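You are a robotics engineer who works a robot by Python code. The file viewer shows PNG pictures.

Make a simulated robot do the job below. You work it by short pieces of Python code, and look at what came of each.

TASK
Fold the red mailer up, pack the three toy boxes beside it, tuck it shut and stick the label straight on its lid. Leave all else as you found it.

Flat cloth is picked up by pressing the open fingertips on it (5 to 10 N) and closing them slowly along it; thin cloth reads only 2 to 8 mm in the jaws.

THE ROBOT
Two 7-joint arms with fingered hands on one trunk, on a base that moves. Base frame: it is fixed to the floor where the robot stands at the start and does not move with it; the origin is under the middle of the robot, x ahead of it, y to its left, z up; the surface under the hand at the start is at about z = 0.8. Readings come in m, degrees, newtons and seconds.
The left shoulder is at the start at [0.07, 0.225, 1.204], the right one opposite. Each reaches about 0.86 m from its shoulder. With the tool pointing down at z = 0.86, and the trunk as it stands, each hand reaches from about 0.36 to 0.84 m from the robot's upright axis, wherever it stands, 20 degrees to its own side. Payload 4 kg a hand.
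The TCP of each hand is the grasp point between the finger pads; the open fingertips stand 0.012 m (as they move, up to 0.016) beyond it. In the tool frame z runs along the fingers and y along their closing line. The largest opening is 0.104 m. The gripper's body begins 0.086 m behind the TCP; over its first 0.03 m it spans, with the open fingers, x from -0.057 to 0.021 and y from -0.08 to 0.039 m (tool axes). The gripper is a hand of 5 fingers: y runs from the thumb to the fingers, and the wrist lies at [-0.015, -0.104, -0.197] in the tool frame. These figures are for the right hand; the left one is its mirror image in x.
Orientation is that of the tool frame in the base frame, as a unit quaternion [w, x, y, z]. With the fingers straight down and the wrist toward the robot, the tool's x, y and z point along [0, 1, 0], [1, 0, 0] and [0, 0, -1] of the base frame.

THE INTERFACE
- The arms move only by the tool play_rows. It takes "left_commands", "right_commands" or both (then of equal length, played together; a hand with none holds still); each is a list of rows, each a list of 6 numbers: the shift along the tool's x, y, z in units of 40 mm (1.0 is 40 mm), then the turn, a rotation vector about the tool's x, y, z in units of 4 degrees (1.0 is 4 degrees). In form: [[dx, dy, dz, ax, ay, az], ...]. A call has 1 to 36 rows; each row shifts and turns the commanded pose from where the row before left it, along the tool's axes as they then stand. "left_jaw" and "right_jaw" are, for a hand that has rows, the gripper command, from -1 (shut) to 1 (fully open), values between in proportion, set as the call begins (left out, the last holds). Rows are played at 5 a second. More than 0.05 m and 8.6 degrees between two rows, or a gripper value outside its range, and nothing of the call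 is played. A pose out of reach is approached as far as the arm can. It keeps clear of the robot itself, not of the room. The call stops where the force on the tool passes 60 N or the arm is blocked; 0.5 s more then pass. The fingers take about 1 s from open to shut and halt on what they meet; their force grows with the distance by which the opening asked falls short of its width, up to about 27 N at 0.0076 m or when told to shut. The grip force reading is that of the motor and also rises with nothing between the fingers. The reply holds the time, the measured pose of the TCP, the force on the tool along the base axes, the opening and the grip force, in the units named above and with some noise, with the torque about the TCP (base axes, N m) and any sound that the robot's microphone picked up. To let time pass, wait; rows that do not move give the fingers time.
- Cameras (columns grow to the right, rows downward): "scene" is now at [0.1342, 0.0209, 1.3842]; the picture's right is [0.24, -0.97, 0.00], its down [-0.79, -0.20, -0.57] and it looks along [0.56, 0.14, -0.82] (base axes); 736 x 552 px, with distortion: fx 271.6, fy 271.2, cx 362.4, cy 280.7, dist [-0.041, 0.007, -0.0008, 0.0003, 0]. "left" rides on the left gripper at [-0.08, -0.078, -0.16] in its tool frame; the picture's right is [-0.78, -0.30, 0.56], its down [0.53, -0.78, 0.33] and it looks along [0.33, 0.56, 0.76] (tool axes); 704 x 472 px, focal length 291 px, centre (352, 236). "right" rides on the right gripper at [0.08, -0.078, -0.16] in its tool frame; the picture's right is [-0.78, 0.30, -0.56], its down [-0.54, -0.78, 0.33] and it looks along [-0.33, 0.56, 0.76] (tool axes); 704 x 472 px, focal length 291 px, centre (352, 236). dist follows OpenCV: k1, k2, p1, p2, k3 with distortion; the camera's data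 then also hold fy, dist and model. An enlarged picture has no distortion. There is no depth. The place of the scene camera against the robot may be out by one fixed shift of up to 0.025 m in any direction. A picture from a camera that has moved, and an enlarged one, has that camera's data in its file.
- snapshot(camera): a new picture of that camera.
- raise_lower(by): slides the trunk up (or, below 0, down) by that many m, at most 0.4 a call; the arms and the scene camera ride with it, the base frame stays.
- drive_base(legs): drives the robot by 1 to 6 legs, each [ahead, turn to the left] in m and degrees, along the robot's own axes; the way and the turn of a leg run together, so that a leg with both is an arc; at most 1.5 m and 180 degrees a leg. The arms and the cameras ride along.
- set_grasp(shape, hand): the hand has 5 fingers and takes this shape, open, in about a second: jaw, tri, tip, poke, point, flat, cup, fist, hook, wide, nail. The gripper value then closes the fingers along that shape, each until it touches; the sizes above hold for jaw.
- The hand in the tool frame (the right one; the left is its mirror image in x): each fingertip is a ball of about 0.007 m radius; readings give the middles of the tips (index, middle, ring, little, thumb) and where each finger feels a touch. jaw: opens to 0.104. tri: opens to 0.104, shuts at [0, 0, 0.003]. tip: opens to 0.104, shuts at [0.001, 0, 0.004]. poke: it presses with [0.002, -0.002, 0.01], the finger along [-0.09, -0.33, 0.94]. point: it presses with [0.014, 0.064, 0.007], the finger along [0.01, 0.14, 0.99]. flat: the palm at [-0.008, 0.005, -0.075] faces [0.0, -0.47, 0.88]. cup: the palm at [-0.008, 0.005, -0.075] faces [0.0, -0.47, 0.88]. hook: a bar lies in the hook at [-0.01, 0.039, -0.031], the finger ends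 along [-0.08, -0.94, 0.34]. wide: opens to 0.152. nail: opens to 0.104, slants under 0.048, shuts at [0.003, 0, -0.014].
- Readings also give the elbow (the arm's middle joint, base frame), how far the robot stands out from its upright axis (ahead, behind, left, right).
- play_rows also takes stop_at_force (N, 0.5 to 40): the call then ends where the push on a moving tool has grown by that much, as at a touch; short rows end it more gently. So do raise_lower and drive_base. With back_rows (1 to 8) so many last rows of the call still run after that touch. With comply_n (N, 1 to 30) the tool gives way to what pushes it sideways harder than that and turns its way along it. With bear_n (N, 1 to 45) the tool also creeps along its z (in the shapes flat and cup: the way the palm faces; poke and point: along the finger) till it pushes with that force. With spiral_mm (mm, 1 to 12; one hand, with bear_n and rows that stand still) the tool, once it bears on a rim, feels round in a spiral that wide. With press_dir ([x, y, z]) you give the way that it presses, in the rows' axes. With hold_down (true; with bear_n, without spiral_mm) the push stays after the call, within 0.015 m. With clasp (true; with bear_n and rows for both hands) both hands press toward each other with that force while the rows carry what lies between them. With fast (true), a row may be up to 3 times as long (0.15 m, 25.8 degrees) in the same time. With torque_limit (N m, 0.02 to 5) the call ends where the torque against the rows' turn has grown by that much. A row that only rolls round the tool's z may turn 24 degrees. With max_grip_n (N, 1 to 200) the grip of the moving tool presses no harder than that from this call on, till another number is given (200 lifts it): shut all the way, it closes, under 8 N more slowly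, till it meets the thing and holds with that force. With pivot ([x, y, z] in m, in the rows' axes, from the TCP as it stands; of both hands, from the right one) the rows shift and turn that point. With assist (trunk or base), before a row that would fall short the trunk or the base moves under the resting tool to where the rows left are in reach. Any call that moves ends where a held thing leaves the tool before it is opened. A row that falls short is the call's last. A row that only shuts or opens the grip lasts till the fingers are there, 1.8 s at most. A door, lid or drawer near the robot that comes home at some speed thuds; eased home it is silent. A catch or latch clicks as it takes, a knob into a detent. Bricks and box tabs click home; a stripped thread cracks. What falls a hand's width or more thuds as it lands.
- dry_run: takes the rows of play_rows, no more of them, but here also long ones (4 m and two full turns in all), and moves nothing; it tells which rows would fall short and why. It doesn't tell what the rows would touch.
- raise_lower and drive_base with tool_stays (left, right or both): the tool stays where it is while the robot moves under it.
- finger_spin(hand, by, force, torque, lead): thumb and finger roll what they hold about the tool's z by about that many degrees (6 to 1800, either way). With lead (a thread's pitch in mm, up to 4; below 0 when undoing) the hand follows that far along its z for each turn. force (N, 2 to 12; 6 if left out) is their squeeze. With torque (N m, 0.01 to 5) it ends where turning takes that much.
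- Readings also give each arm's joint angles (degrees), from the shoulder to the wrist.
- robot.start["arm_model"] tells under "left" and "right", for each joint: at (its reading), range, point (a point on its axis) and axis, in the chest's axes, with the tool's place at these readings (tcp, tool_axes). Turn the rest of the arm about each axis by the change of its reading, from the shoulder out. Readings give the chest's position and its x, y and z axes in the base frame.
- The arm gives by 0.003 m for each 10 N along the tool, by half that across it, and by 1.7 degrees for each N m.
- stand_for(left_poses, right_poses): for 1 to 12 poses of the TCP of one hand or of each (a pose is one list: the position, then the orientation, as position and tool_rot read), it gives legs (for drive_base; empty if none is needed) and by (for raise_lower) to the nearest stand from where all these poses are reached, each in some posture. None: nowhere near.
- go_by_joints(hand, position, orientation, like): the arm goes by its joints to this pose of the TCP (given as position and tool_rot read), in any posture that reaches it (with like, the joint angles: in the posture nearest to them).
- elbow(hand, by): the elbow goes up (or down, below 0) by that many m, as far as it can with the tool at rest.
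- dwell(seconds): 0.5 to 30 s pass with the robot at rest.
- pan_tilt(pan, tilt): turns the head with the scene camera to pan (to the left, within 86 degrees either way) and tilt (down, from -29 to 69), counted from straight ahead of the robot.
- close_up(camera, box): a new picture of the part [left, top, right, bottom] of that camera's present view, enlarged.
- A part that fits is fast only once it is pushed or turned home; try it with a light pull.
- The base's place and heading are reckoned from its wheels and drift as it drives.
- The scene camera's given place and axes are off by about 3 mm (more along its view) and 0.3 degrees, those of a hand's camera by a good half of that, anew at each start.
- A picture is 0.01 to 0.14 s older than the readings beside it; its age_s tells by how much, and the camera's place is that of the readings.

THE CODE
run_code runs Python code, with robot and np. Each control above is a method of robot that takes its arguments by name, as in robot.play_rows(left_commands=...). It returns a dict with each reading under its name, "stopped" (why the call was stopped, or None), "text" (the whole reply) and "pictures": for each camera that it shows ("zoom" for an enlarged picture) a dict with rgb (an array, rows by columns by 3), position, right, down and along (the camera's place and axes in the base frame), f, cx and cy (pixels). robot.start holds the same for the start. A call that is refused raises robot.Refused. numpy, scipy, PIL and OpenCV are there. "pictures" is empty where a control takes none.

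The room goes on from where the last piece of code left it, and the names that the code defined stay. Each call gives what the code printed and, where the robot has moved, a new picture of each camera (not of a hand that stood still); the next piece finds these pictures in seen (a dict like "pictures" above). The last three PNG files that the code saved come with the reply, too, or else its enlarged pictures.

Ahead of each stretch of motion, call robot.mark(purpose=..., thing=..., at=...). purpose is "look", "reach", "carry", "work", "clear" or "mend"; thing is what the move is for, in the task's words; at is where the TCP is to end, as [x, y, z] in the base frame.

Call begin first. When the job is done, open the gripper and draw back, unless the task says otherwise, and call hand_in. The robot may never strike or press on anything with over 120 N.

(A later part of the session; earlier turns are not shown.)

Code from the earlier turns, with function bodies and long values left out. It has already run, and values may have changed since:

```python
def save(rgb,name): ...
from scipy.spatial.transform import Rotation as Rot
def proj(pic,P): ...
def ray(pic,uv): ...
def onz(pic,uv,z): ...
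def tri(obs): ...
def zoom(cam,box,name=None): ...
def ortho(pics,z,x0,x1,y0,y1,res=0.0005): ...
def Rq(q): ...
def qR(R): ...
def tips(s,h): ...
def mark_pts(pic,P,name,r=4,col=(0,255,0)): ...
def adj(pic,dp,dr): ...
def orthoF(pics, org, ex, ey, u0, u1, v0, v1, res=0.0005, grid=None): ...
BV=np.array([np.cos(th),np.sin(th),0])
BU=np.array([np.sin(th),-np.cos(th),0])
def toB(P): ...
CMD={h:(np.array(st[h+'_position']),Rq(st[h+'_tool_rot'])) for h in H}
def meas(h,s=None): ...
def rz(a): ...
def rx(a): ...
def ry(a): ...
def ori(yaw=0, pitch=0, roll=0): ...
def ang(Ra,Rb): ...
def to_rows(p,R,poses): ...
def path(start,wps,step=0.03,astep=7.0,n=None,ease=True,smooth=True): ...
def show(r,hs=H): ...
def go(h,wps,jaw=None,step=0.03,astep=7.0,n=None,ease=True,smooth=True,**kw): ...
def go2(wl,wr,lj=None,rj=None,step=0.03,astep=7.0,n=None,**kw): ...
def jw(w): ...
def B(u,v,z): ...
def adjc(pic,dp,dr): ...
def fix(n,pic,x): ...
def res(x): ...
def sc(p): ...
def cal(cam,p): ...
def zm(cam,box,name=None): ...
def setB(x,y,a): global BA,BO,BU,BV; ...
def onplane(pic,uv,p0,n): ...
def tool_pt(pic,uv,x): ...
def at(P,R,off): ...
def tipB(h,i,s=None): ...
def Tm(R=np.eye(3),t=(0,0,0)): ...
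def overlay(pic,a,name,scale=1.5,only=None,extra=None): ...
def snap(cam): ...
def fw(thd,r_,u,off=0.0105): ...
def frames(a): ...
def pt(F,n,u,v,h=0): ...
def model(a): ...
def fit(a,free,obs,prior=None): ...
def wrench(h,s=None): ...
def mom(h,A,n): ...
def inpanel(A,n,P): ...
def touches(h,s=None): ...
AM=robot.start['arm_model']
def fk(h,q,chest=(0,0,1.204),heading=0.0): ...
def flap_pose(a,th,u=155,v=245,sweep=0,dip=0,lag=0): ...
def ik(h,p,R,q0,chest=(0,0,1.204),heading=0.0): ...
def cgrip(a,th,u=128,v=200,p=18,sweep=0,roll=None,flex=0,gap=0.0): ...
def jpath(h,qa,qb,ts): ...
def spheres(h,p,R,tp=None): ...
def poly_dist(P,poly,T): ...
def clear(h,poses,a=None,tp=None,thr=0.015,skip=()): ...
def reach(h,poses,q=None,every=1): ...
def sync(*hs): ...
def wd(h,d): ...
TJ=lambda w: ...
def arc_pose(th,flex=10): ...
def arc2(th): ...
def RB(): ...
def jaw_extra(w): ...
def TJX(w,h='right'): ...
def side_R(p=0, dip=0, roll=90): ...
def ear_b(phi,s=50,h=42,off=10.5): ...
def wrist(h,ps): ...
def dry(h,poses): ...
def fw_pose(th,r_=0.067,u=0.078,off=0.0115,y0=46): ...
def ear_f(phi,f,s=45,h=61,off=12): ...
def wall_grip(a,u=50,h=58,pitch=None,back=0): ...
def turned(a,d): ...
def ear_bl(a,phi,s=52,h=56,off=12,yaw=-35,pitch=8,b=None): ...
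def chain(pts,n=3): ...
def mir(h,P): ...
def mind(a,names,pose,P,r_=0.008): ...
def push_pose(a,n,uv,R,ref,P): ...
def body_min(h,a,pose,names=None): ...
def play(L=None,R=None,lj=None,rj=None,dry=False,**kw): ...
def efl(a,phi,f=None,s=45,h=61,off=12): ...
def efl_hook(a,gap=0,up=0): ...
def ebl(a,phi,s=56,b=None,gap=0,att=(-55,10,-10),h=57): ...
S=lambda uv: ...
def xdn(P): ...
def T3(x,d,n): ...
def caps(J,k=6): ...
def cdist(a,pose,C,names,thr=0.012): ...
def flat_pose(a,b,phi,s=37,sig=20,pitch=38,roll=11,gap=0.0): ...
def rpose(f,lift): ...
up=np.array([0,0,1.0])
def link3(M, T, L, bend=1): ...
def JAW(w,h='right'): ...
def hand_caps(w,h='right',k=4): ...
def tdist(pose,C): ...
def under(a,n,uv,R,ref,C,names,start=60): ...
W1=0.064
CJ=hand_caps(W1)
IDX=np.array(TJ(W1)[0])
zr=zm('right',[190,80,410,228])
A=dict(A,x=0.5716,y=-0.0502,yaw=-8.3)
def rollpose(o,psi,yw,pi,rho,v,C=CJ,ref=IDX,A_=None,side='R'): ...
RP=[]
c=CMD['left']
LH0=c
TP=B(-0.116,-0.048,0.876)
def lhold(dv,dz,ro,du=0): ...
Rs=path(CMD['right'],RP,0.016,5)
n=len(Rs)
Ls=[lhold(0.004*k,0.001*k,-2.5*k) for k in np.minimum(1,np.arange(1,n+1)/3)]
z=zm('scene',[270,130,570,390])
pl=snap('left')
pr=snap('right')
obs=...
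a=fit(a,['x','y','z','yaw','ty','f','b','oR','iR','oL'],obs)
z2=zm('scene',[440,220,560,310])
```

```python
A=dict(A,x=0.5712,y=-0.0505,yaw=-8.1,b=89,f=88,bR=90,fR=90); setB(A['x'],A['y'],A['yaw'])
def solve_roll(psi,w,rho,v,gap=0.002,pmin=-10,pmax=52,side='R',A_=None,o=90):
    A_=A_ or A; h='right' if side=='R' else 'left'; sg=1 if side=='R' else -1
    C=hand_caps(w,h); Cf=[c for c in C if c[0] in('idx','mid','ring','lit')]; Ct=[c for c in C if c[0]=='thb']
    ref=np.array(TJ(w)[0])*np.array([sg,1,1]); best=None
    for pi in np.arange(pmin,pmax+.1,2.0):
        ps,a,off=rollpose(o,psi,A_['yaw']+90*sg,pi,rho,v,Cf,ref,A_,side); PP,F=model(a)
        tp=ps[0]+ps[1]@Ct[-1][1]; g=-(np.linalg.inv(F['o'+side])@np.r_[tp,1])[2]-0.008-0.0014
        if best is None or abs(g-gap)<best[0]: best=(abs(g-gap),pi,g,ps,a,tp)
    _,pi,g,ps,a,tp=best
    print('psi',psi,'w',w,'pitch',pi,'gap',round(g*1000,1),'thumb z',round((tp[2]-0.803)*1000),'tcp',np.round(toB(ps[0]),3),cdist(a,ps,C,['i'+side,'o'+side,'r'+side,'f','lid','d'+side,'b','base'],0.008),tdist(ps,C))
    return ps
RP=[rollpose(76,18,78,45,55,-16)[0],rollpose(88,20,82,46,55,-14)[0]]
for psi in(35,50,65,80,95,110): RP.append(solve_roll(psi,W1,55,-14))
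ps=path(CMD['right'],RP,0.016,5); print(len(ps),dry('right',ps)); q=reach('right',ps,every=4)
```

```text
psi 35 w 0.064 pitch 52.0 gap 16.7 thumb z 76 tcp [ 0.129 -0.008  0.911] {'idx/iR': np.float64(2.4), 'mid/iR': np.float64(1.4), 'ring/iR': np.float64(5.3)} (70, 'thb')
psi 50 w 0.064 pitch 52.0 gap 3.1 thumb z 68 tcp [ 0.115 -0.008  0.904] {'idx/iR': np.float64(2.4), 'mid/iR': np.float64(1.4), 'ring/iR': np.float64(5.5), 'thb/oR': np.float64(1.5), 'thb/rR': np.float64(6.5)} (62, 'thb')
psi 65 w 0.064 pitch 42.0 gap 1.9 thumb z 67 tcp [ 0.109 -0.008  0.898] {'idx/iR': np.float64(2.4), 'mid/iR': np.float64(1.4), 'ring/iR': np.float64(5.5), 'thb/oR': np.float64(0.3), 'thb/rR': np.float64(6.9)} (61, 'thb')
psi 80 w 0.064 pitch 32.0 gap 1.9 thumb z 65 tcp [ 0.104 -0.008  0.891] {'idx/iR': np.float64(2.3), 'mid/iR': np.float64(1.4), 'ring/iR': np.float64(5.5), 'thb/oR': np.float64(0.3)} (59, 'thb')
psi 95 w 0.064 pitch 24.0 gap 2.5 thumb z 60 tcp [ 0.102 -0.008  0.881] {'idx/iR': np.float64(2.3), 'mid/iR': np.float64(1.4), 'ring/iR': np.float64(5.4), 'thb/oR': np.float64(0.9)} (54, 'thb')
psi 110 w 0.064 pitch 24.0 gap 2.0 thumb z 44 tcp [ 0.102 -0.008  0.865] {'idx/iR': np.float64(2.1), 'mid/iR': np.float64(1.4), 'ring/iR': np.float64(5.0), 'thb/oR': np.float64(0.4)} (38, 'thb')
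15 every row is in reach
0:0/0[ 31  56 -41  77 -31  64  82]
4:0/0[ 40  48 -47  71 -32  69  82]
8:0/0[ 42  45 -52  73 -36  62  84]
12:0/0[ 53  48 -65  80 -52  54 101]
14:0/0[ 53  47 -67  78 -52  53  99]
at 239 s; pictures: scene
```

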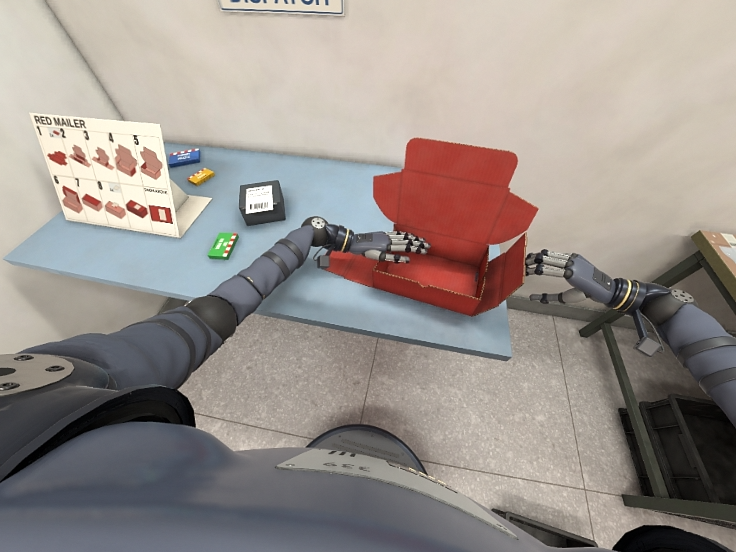

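```python
print(AM['right']['range'])
Rs=path(CMD['right'],RP[:5],0.014,5); n=len(Rs); print(n)
ks=np.clip(np.arange(1,n+1)/(n*0.7),0,1)
Ls=[lhold(0.004*(1-k)-0.001*k,0.001*(1-k)-0.001*k,-2.5*(1-k)) for k in ks]
robot.mark(purpose='work',thing='right inner wall of the red mailer',at=[float(x) for x in Rs[-1][0]])
r=play(L=Ls,R=Rs)
a=dict(A,oR=90,rR=32,iR=33)
print([None if t is None else np.round(toB(t),3) for t in touches('left')],[None if t is None else inpanel(a,'iR',t) for t in touches('right')])
z=zm('scene',[370,190,550,325]); overlay(z,a,'a.png'); pl=zm('left',[250,20,520,201]); overlay(pl,a,'b.png'); pr=snap('right'); overlay(pr,a,'c.png')
```

```text
[[-66.0, 170.0], [-23.0, 147.0], [-147.0, 147.0], [2.0, 144.0], [-164.0, 164.0], [-115.0, 115.0], [-172.0, 172.0]]
11
t 241.9 stopped: None
  left [0.5547 0.0398 0.8159] err [1.6 1.1 6.7] 0.4 F [1.6, 0.5, 12.7] w 0.0959 g 0.0
  right [ 0.5461 -0.1567  0.9018] err [-1.8  0.5  3.7] 0.6 F [0.9, -1.0, 1.1] w 0.0641 g 0.0
  | left_touch: [-, -, -, [0.0529, 0.0425, -0.0595], [-0.0216, 0.0021, -0.0689]]
  | right_touch: [-, [-0.0094, 0.0396, 0.012], -, -, -]
[None, None, None, array([-0.108,  0.036,  0.875]), array([-0.118, -0.049,  0.878])] [None, array([271.6,  -0.8,  -7.4]), None, None, None]
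at 242 s; pictures: scene, right, left, a.png, b.png, c.png
```

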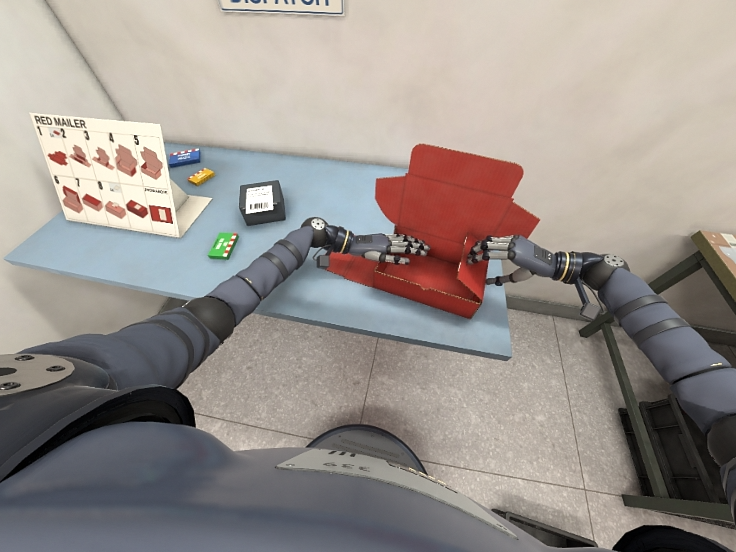

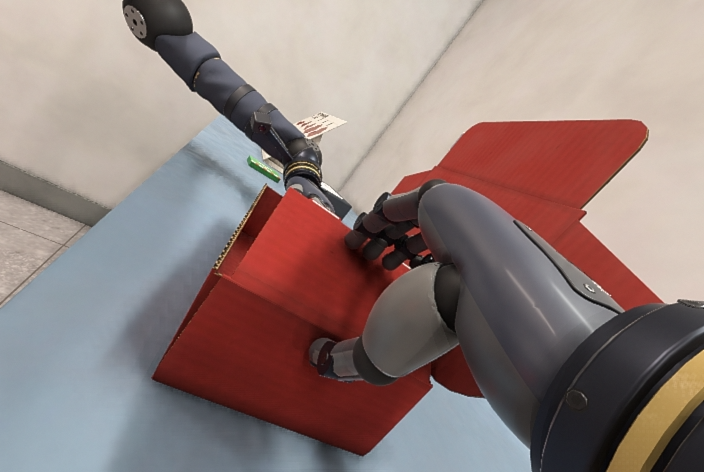

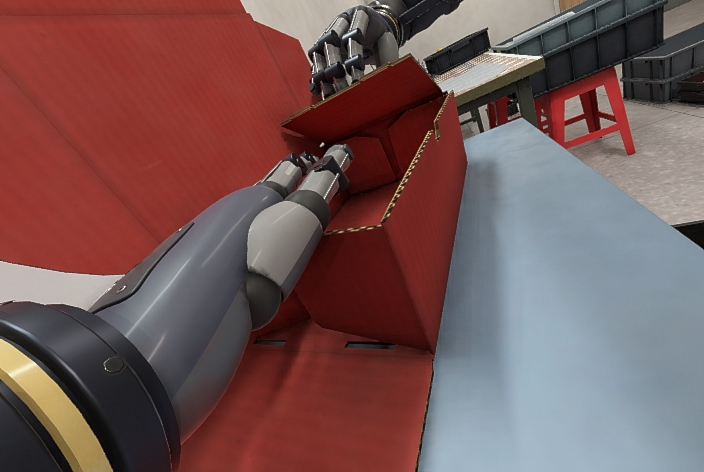

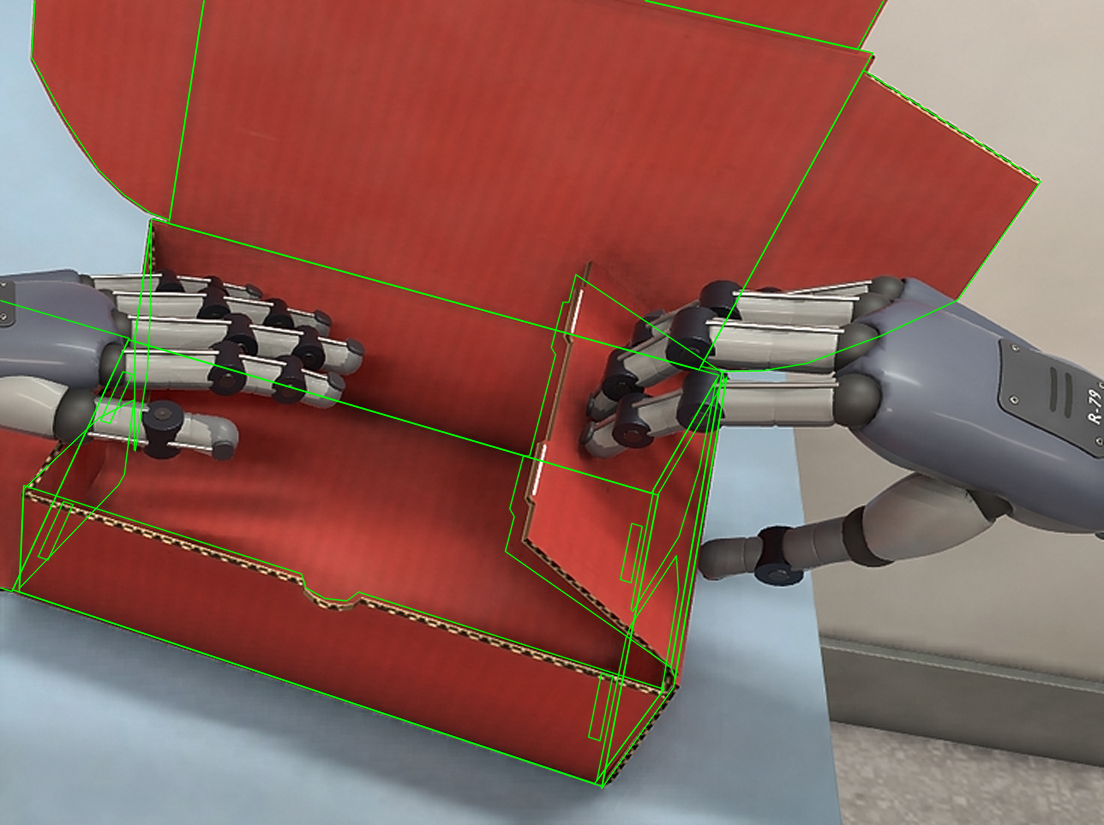

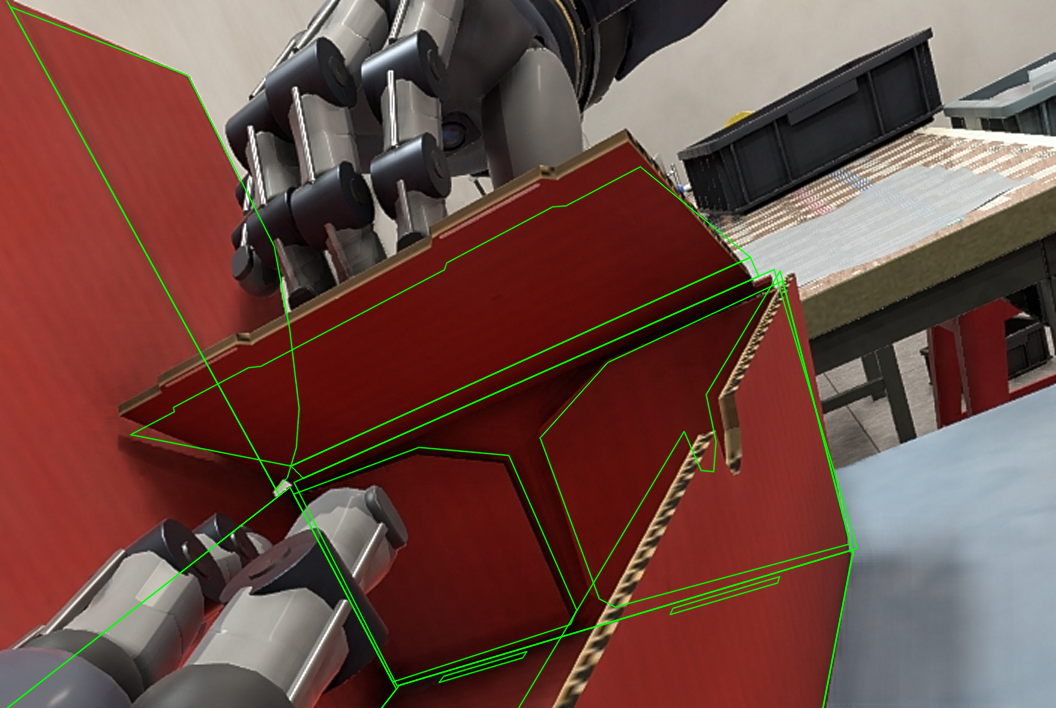

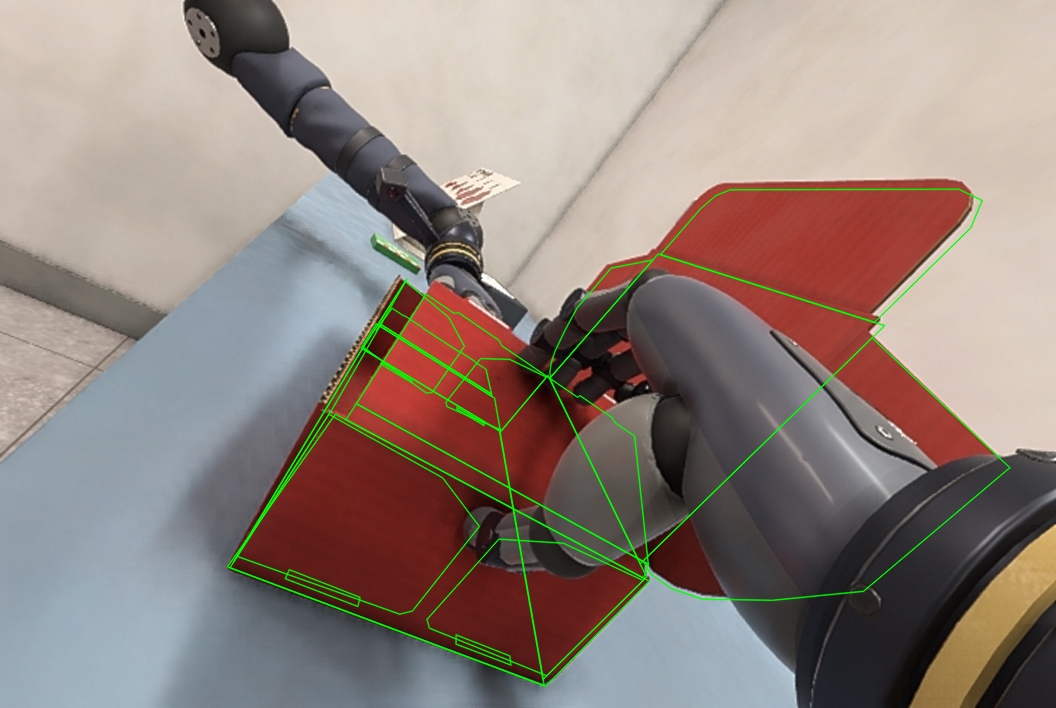

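```python
sync('right')
def roll_w(psi,pi,rho,v=-14,gap=0.003,side='R',A_=None,o=90):
    A_=A_ or A; h='right' if side=='R' else 'left'; sg=1 if side=='R' else -1; w=0.05
    for _ in range(4):
        C=hand_caps(w,h); Cf=[c for c in C if c[0] in('idx','mid','ring','lit')]; ref=np.array(TJ(w)[0])*np.array([sg,1,1])
        ps,a,off=rollpose(o,psi,A_['yaw']+90*sg,pi,rho,v,Cf,ref,A_,side); F=frames(a)
        tp=ps[0]+ps[1]@np.array(TJ(w)[4]); g=-(np.linalg.inv(F['o'+side])@np.r_[tp,1])[2]-0.008-0.0014
        w+=(gap-g)/np.cos(np.radians(pi))
    print('psi',psi,'w',round(w,4),'thumb z',round((tp[2]-0.803)*1000),'tcp',np.round(toB(ps[0]),4),cdist(a,ps,C,['i'+side,'o'+side,'r'+side,'f','lid','d'+side,'b','base'],0.006))
    return ps,w
RP=[solve_roll(psi,W1,53,-14,gap=g) for psi,g in((80,.002),(95,.003),(108,.004))]
ST=[roll_w(psi,pi,48) for psi,pi in((125,15),(142,10),(157,5),(170,2))]
Rs=path(CMD['right'],RP,0.010,4); print(len(Rs),dry('right',Rs+[s[0] for s in ST]))
robot.mark(purpose='work',thing='right inner wall of the red mailer',at=[float(x) for x in Rs[-1][0]])
r=play(R=Rs,stop_at_force=8)
a=dict(A,oR=90,rR=54,iR=54)
print([None if t is None else np.round(toB(t),3) for t in touches('right')])
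z=zm('scene',[370,190,550,325]); overlay(z,a,'a.png'); pl=zm('left',[250,20,520,201]); overlay(pl,a,'b.png'); pr=snap('right'); overlay(pr,a,'c.png')
```

```text
psi 80 w 0.064 pitch 34.0 gap 2.4 thumb z 62 tcp [ 0.106 -0.008  0.889] {'idx/iR': np.float64(2.3), 'mid/iR': np.float64(1.4), 'ring/iR': np.float64(5.5), 'thb/oR': np.float64(0.8)} (56, 'thb')
psi 95 w 0.064 pitch 26.0 gap 3.4 thumb z 57 tcp [ 0.104 -0.008  0.88 ] {'idx/iR': np.float64(2.3), 'mid/iR': np.float64(1.4), 'ring/iR': np.float64(5.3), 'thb/oR': np.float64(1.8)} (52, 'thb')
psi 108 w 0.064 pitch 24.0 gap 3.8 thumb z 47 tcp [ 0.103 -0.008  0.868] {'idx/iR': np.float64(2.1), 'mid/iR': np.float64(1.4), 'ring/iR': np.float64(5.0), 'thb/oR': np.float64(2.2)} (41, 'thb')
psi 125 w 0.0514 thumb z 48 tcp [ 0.1064 -0.008   0.8618] {'idx/iR': np.float64(2.0), 'mid/iR': np.float64(1.4), 'ring/iR': np.float64(4.7), 'thb/oR': np.float64(1.4)}
psi 142 w 0.0432 thumb z 41 tcp [ 0.1096 -0.008   0.8516] {'idx/iR': np.float64(1.9), 'mid/iR': np.float64(1.4), 'ring/iR': np.float64(4.2), 'thb/oR': np.float64(1.4)}
psi 157 w 0.0334 thumb z 37 tcp [ 0.114  -0.008   0.8446] {'idx/iR': np.float64(1.7), 'mid/iR': np.float64(1.4), 'ring/iR': np.float64(3.6), 'thb/oR': np.float64(1.4)}
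psi 170 w 0.0236 thumb z 34 tcp [ 0.1187 -0.008   0.8396] {'idx/iR': np.float64(1.5), 'mid/iR': np.float64(1.4), 'ring/iR': np.float64(2.9), 'lit/iR': np.float64(5.2), 'thb/oR': np.float64(1.4)}
7 every row is in reach
t 244.0 stopped: None
  left [0.5543 0.0392 0.8153] err [1.2 0.5 6.1] 0.4 F [0.8, -0.5, 10.2] w 0.0959 g 0.1
  right [ 0.5486 -0.1508  0.8672] err [-0.1  1.  -0.7] 0.4 F [0.2, -0.2, 1.6] w 0.0629 g 0.1
  | left_touch: [-, -, -, [0.0531, 0.042, -0.0599], [-0.0203, 0.0015, -0.0682]]
  | right_touch: [-, [-0.0128, 0.0374, 0.0116], -, -, -]
[None, array([0.064, 0.005, 0.872]), None, None, None]
at 245 s; pictures: scene, right, a.png, b.png, c.png
```

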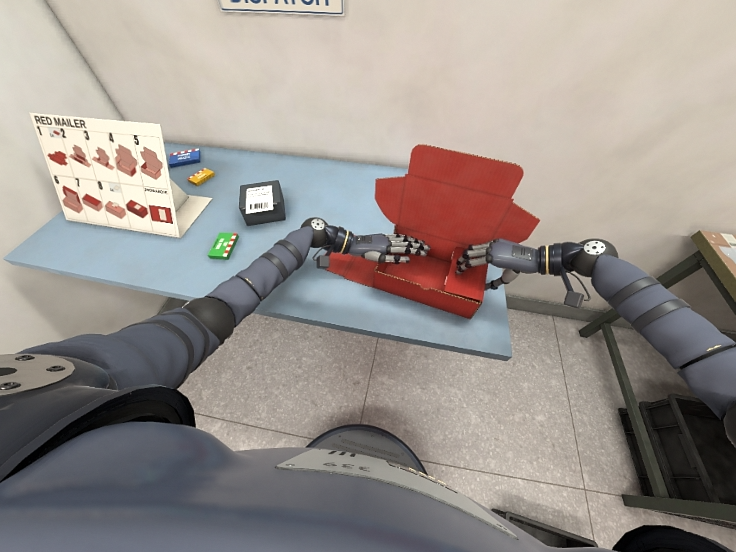

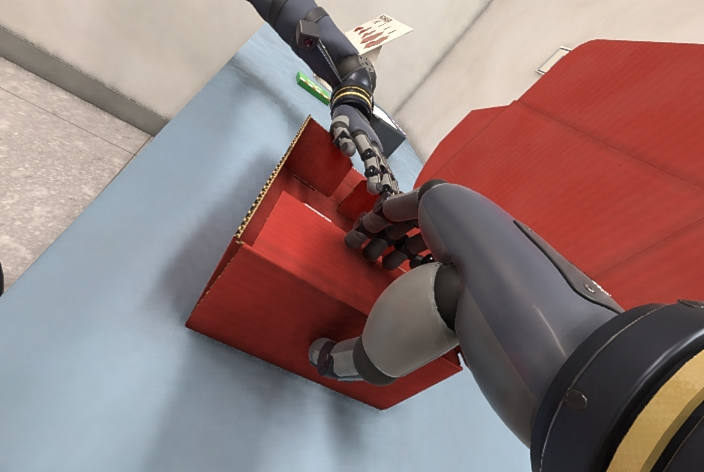

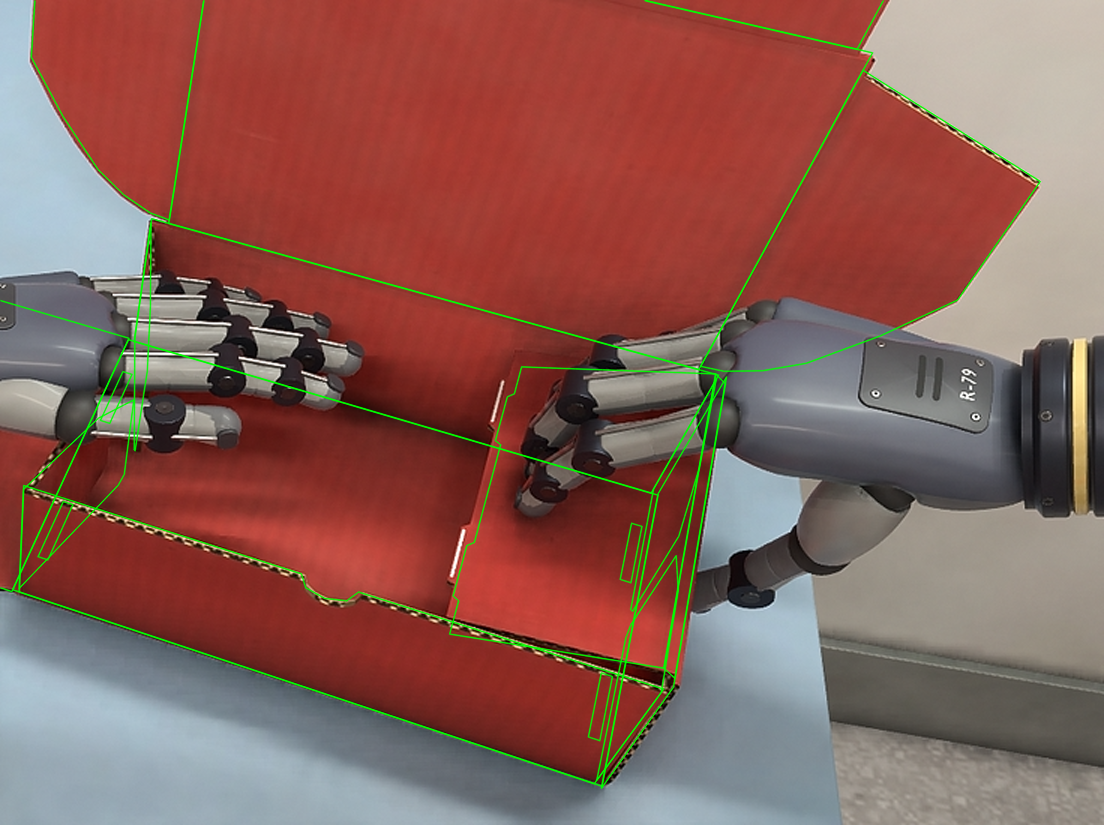

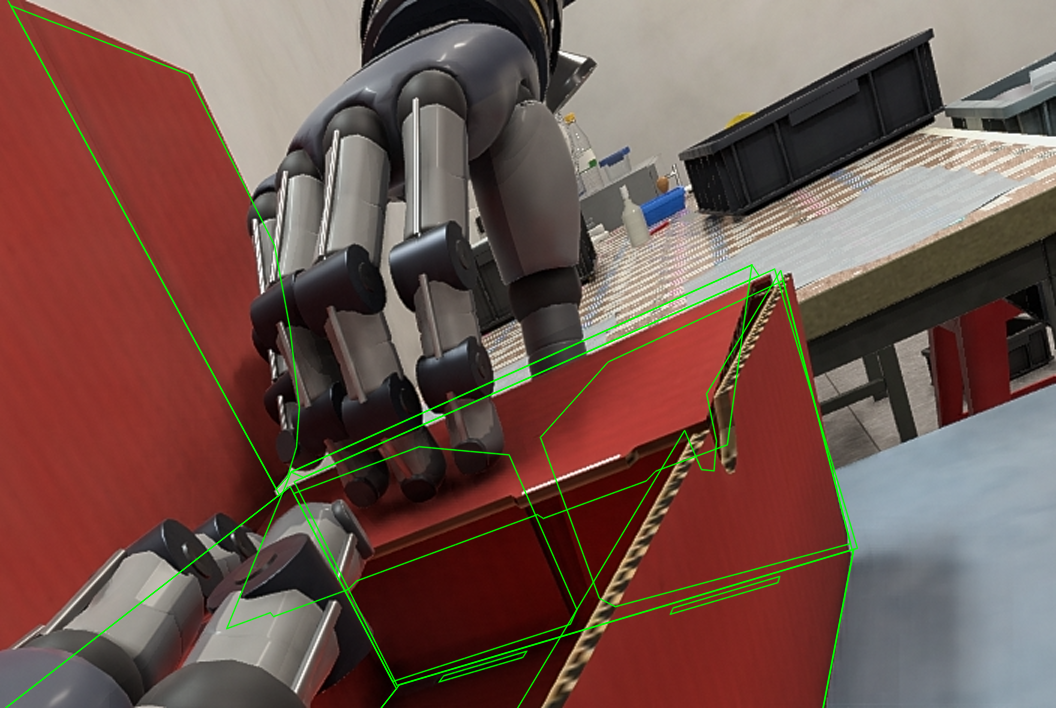

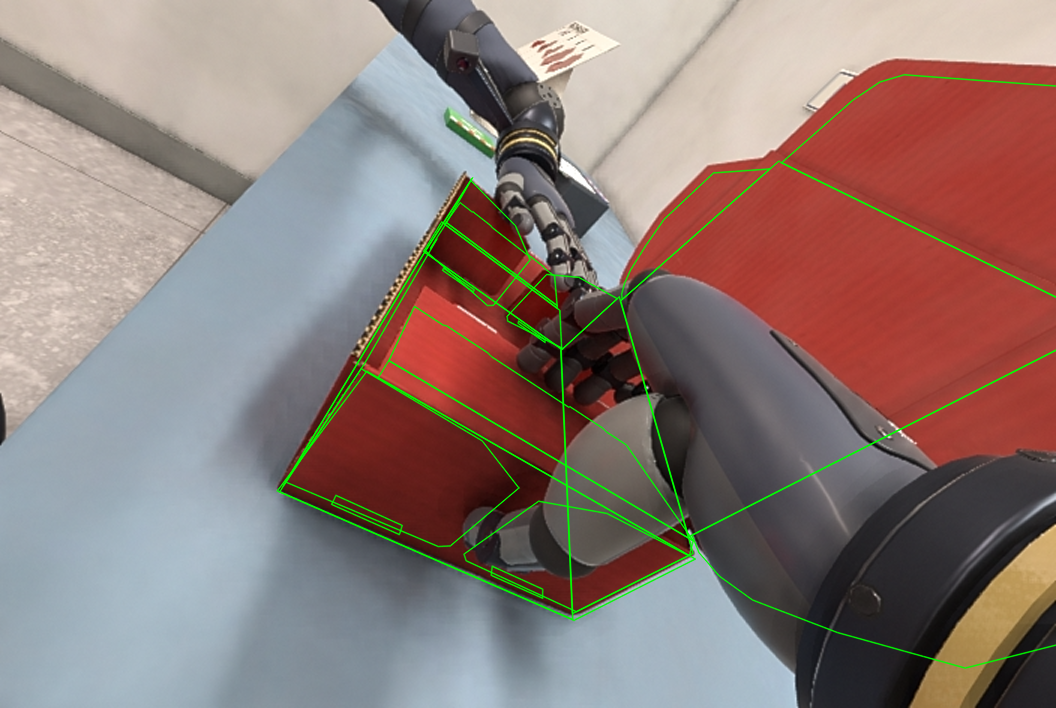

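```python
robot.mark(purpose='work',thing='right inner wall of the red mailer',at=[float(x) for x in ST[-1][0][0]])
for ps_,w in ST:
    r=play(R=path(CMD['right'],[ps_],n=2),rj=jw(w),max_grip_n=5)
    print([None if t is None else np.round(toB(t),3) for t in touches('right')])
    if r['stopped'] or np.linalg.norm(r['right_wrist_force'])>8: break
a=dict(A,oR=90,rR=88,iR=80)
z=zm('scene',[370,190,550,325]); overlay(z,a,'a.png'); pl=zm('left',[250,60,520,241]); overlay(pl,a,'b.png'); pr=snap('right'); overlay(pr,a,'c.png')
```

```text
t 245.5 stopped: None
  left [0.5551 0.0388 0.8165] err [2.  0.1 7.3] 1.3 F [1.1, 0.4, 13.5] w 0.0959 g 0.1
  right [ 0.5483 -0.1535  0.8629] err [0.  1.2 1.1] 0.3 F [0.3, 1.1, 2.3] w 0.055 g 5.3
  | left_touch: [-, -, -, [0.0521, 0.0402, -0.058], [-0.0219, 0.001, -0.0672]]
  | right_touch: [[0.0058, 0.0332, 0.0082], [-0.0138, 0.0372, 0.0121], -, -, [0.0001, -0.0239, 0.0048]]
[array([ 0.071, -0.014,  0.864]), array([0.066, 0.006, 0.861]), None, None, array([ 0.127, -0.008,  0.852])]
t 246.5 stopped: None
  left [0.5545 0.0389 0.8159] err [1.4 0.2 6.7] 1.4 F [-0.7, 1.4, 12.4] w 0.0959 g 0.1
  right [ 0.5477 -0.1572  0.8546] err [-0.1  0.7  3. ] 0.4 F [-0.4, 0.7, 3.3] w 0.0445 g 4.9
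  | left_touch: [-, -, -, [0.0533, 0.039, -0.0584], [-0.0197, 0.0017, -0.0665]]
  | right_touch: [[0.0062, 0.0264, 0.0071], [-0.0131, 0.0278, 0.0097], [-0.028, 0.0225, 0.0032], -, [0.0003, -0.0202, 0.004]]
[array([ 0.082, -0.014,  0.852]), array([0.08 , 0.005, 0.85 ]), array([0.086, 0.02 , 0.855]), None, array([ 0.128, -0.009,  0.847])]
t 247.5 stopped: None
  left [0.5558 0.0384 0.814 ] err [ 2.7 -0.3  4.8] 0.2 F [3.0, -0.5, 9.0] w 0.0959 g 0.0
  right [ 0.5482 -0.1616  0.8453] err [1.  0.6 0.7] 0.5 F [-1.0, 0.9, 3.5] w 0.0394 g 5.2
  | left_touch: [-, -, -, -, [-0.0232, 0.0018, -0.068]]
  | right_touch: [[0.0059, 0.0212, 0.0058], [-0.0114, 0.0221, 0.0068], -, -, [0.001, -0.0163, 0.0033]]
[array([ 0.092, -0.013,  0.841]), array([0.091, 0.004, 0.84 ]), None, None, array([ 0.129, -0.008,  0.841])]
t 248.5 stopped: None
  left [0.5559 0.0384 0.8136] err [ 2.8 -0.3  4.4] 0.2 F [1.8, -0.1, 9.7] w 0.0959 g 0.0
  right [ 0.5475 -0.1656  0.84  ] err [0.9 1.3 0.4] 0.3 F [0.2, 1.9, 1.4] w 0.0328 g 5.1
  | left_touch: [-, -, -, [0.0524, 0.0207, -0.0728], [-0.0212, 0.0017, -0.0684]]
  | right_touch: [[0.0064, 0.0174, 0.0054], [-0.0115, 0.0175, 0.006], -, -, [0.0001, -0.0105, 0.0019]]
[array([ 0.1  , -0.014,  0.835]), array([0.1  , 0.004, 0.835]), None, None, array([ 0.128, -0.007,  0.838])]
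at 250 s; pictures: scene, right, a.png, b.png, c.png
```

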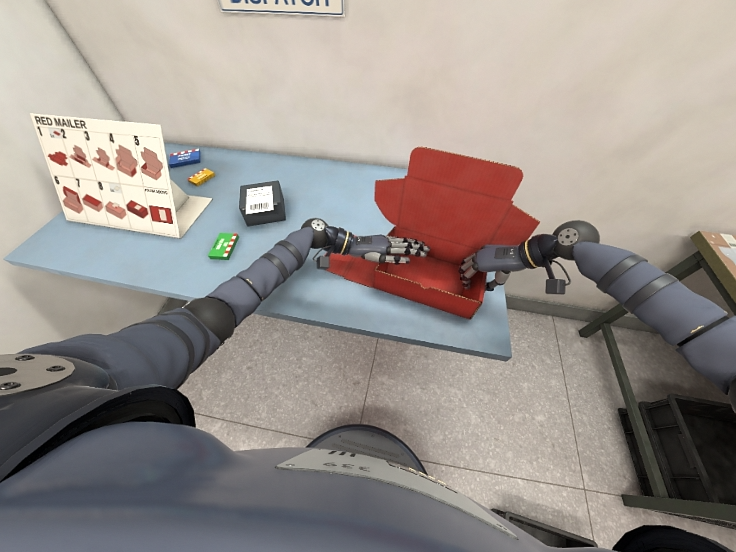

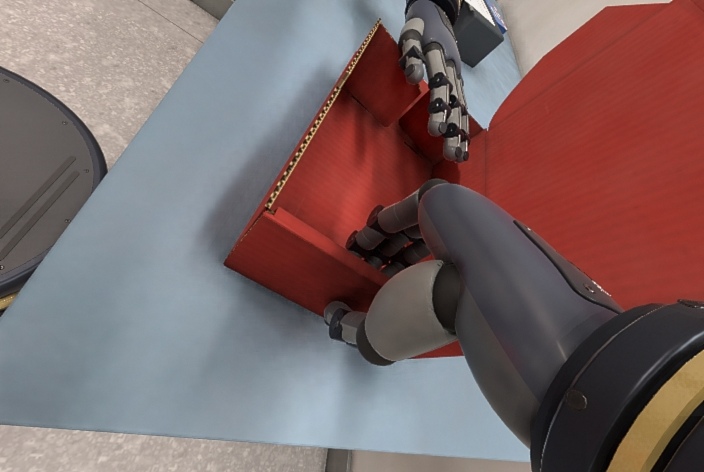

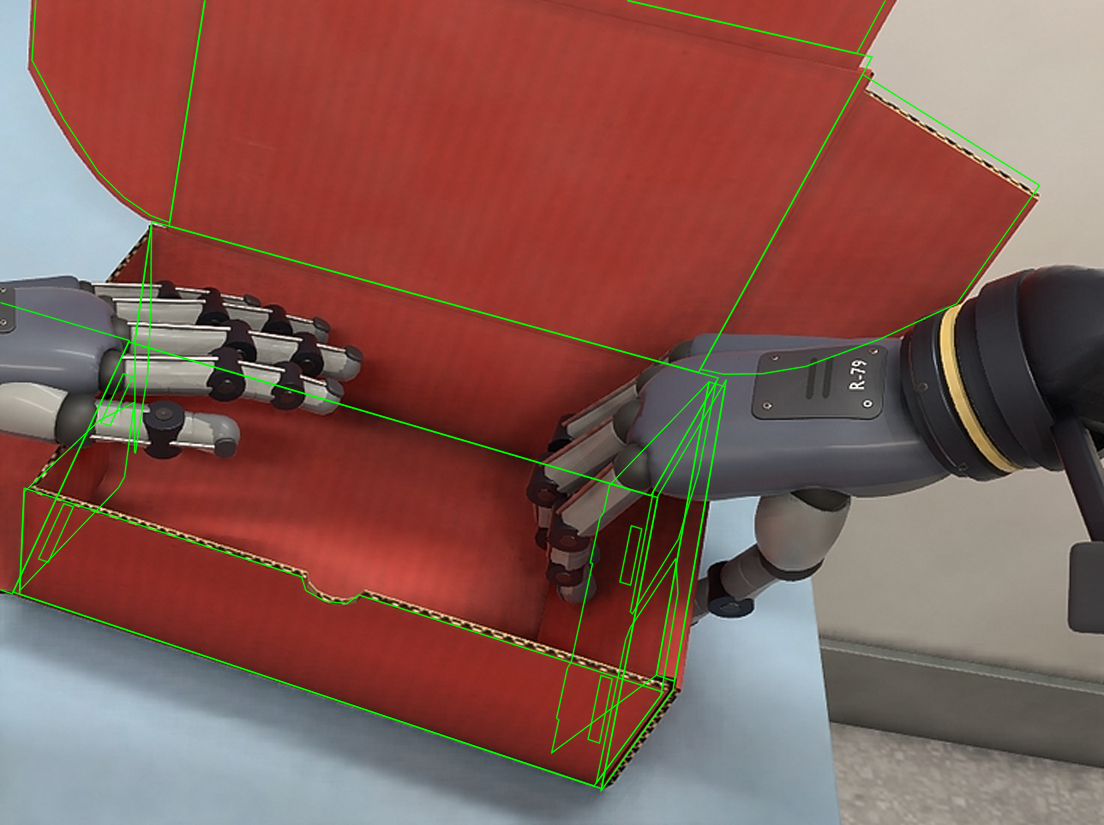

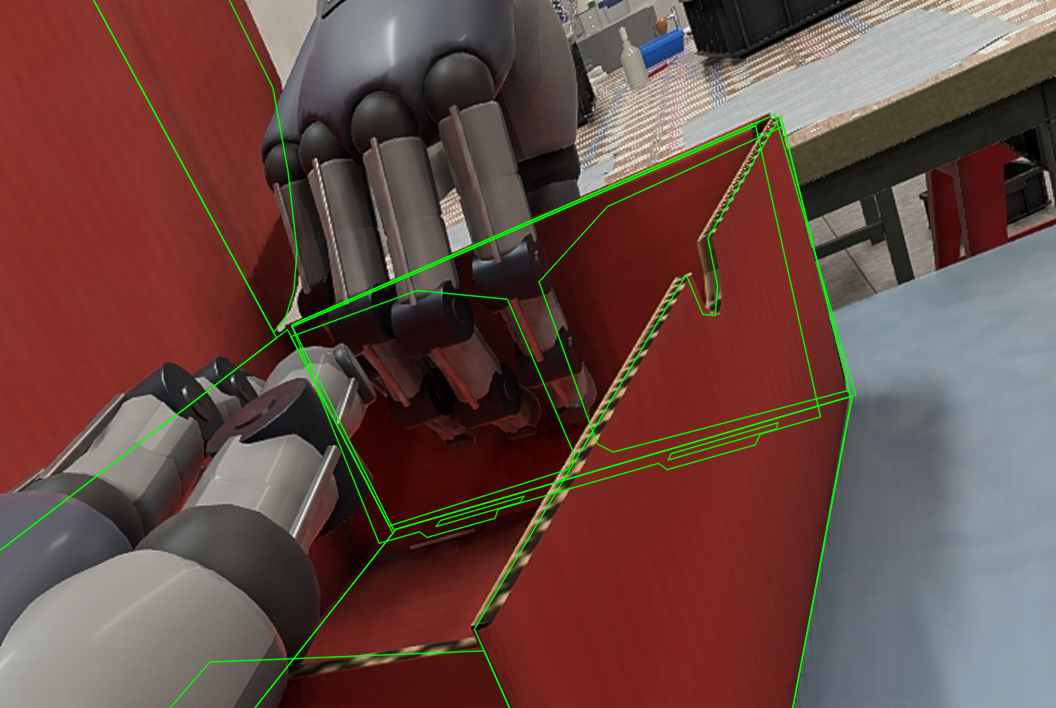

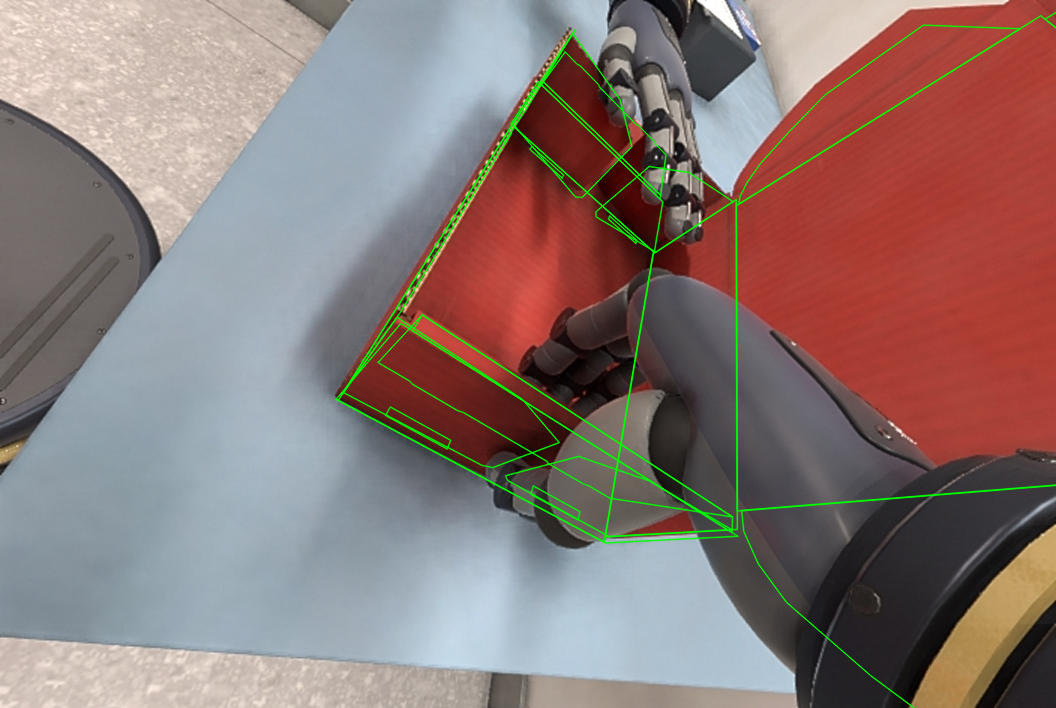

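```python
Rr=ori(A['yaw']+90,0)
tg=(B(0.1215,-0.008,0.8375),Rr)
robot.mark(purpose='work',thing='right inner wall of the red mailer',at=[float(x) for x in tg[0]])
r=play(R=path(CMD['right'],[tg],n=3)+[tg]*2,rj=-1,max_grip_n=16)
print([None if t is None else np.round(toB(t),4) for t in touches('right')]); print([l for l in r['text'].split('\n') if 'sound' in l or 'click' in l or 'heard' in l], [k for k in r.keys()])
a=dict(A,oR=90,rR=90,iR=90,b=91,f=89)
z=zm('scene',[370,190,550,325]); overlay(z,a,'a.png'); pl=zm('left',[320,120,490,234]); save(pl['rgb'],'b.png')
```

```text
t 251.3 stopped: None
  left [0.5558 0.0383 0.8136] err [ 2.7 -0.4  4.4] 0.3 F [2.3, -0.2, 9.3] w 0.0959 g 0.1
  right [ 0.5476 -0.1685  0.8385] err [1.4 1.2 1. ] 0.5 F [-0.3, 1.7, 5.5] w 0.0232 g 16.1
  | left_mean force: [2.41, -0.45, 8.92]
  | left_touch: [-, -, -, [0.0544, 0.0189, -0.0754], [-0.0226, 0.001, -0.0677]]
  | right_mean force: [-0.07, 0.53, 5.27]
  | right_touch: [[0.0064, 0.0143, 0.0047], [-0.0105, 0.0151, 0.0047], -, -, [0.0004, -0.0094, 0.002]]
[array([ 0.1058, -0.013 ,  0.8338]), array([0.1051, 0.0039, 0.8339]), None, None, array([ 0.1295, -0.0072,  0.8365])]
[] ['stopped', 'text', 'clock', 'left_position', 'left_tool_rot', 'left_wrist_force', 'left_mean force', 'left_wrist_torque', 'left_gripper_width', 'left_grip_force', 'left_shape', 'left_fingertips', 'left_touch', 'left_joint angles', 'left_elbow', 'right_position', 'right_tool_rot', 'right_wrist_force', 'right_mean force', 'right_wrist_torque', 'right_gripper_width', 'right_grip_force', 'right_shape', 'right_fingertips', 'right_touch', 'right_joint angles', 'right_elbow', "right joints allow a turn about the tool's z of", 'trunk travel left (down, up)', 'robot x, y, heading', 'stands out', 'chest position', 'chest axes', 'head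 pan, tilt', 'pictures']
at 251 s; pictures: scene, right, a.png, b.png
```

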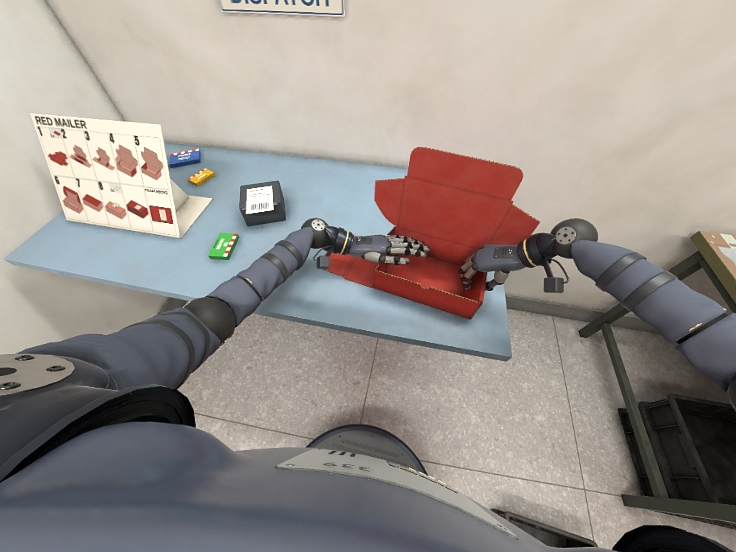

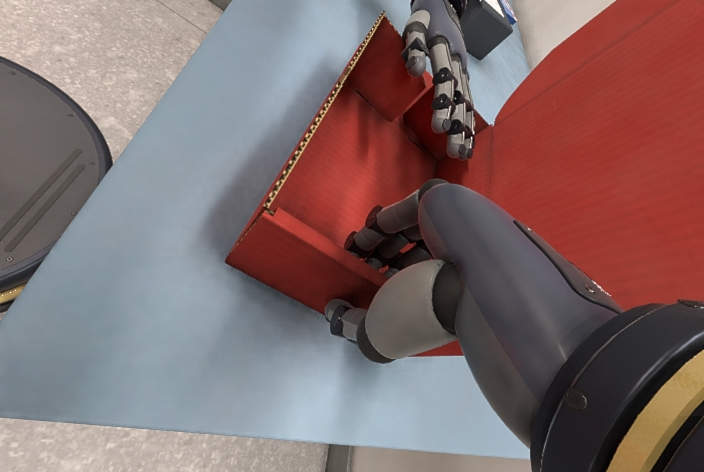

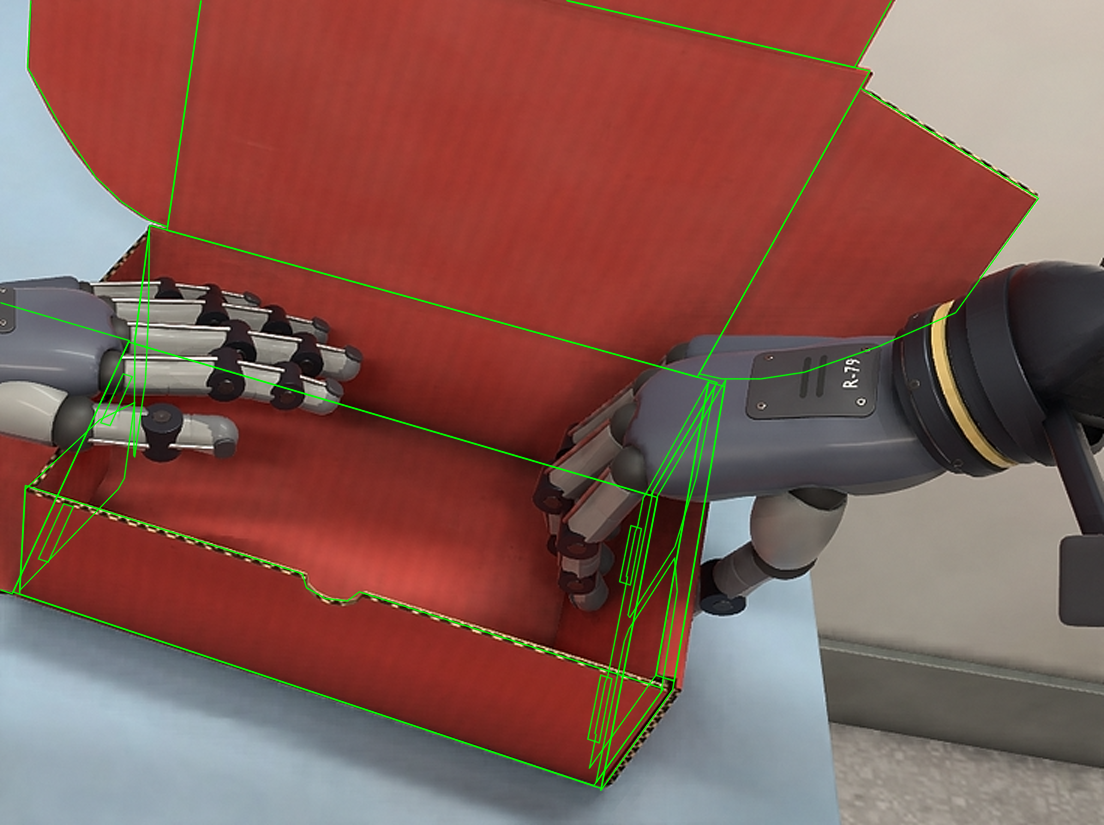

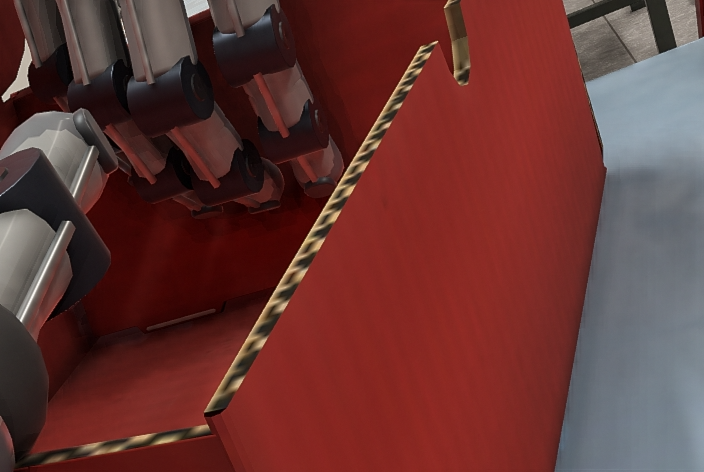

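```python
tg=(B(0.123,-0.008,0.8398),ori(A['yaw']+90,5))
r=play(R=path(CMD['right'],[tg],n=2)+[tg]*3,rj=-1,max_grip_n=200)
print([None if t is None else np.round(toB(t),4) for t in touches('right')]); print(r['text'][:200], [k for k in r.keys() if 'left' not in k and 'right' not in k])
z=zm('scene',[420,230,520,305]); save(z['rgb'],'a.png'); pl=zm('left',[320,120,490,234]); save(pl['rgb'],'b.png')
```

```text
t 252.8 stopped: None
  left [0.5543 0.0372 0.8127] err [ 1.2 -1.5  3.5] 0.3 F [0.4, -0.8, 8.6] w 0.0959 g 0.1
  right [ 0.547  -0.1723  0.8381] err [ 1.1 -1.2 -1.7] 0.5 F [-0.6, -2.5, -0.2] w 0.0151 g 27.4
  | left_mean force: [1.71, 0.13, 8.28]
  | left_touch: [-, -, -, [0.0536, 0.0169, -0.0772], [-0.024, 0.0018, -0.0677]]
  | right_mean force: [-0.46, -2.72, 0.56]
  | right_touch: [[0.0061, 0.0074, 0.0017], [-0.0117, 0.008, 0.0022], [-0.0271, 0.0071, -0.0022], [-0.0429, 0.0107, -0.0139], [0.0, -0.0017, 0.0]]
[array([ 0.1165, -0.0129,  0.837 ]), array([0.1159, 0.0049, 0.8366]), array([0.1172, 0.0203, 0.8409]), array([0.1147, 0.0361, 0.8528]), array([ 0.1257, -0.0068,  0.838 ])]
clock: 252.8
left_position: [0.5543, 0.0372, 0.8127]
left_tool_rot: [0.291, 0.943, 0.138, -0.081]
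left_wrist_force: [0.4, -0.8, 8.6]
left_mean force: [1.71, 0.13, 8.28]
left_wrist_torque: [0.31, 0.18, ['stopped', 'text', 'clock', 'robot x, y, heading', 'stands out', 'chest position', 'chest axes', 'head pan, tilt', 'pictures']
at 253 s; pictures: scene, right, a.png, b.png
```

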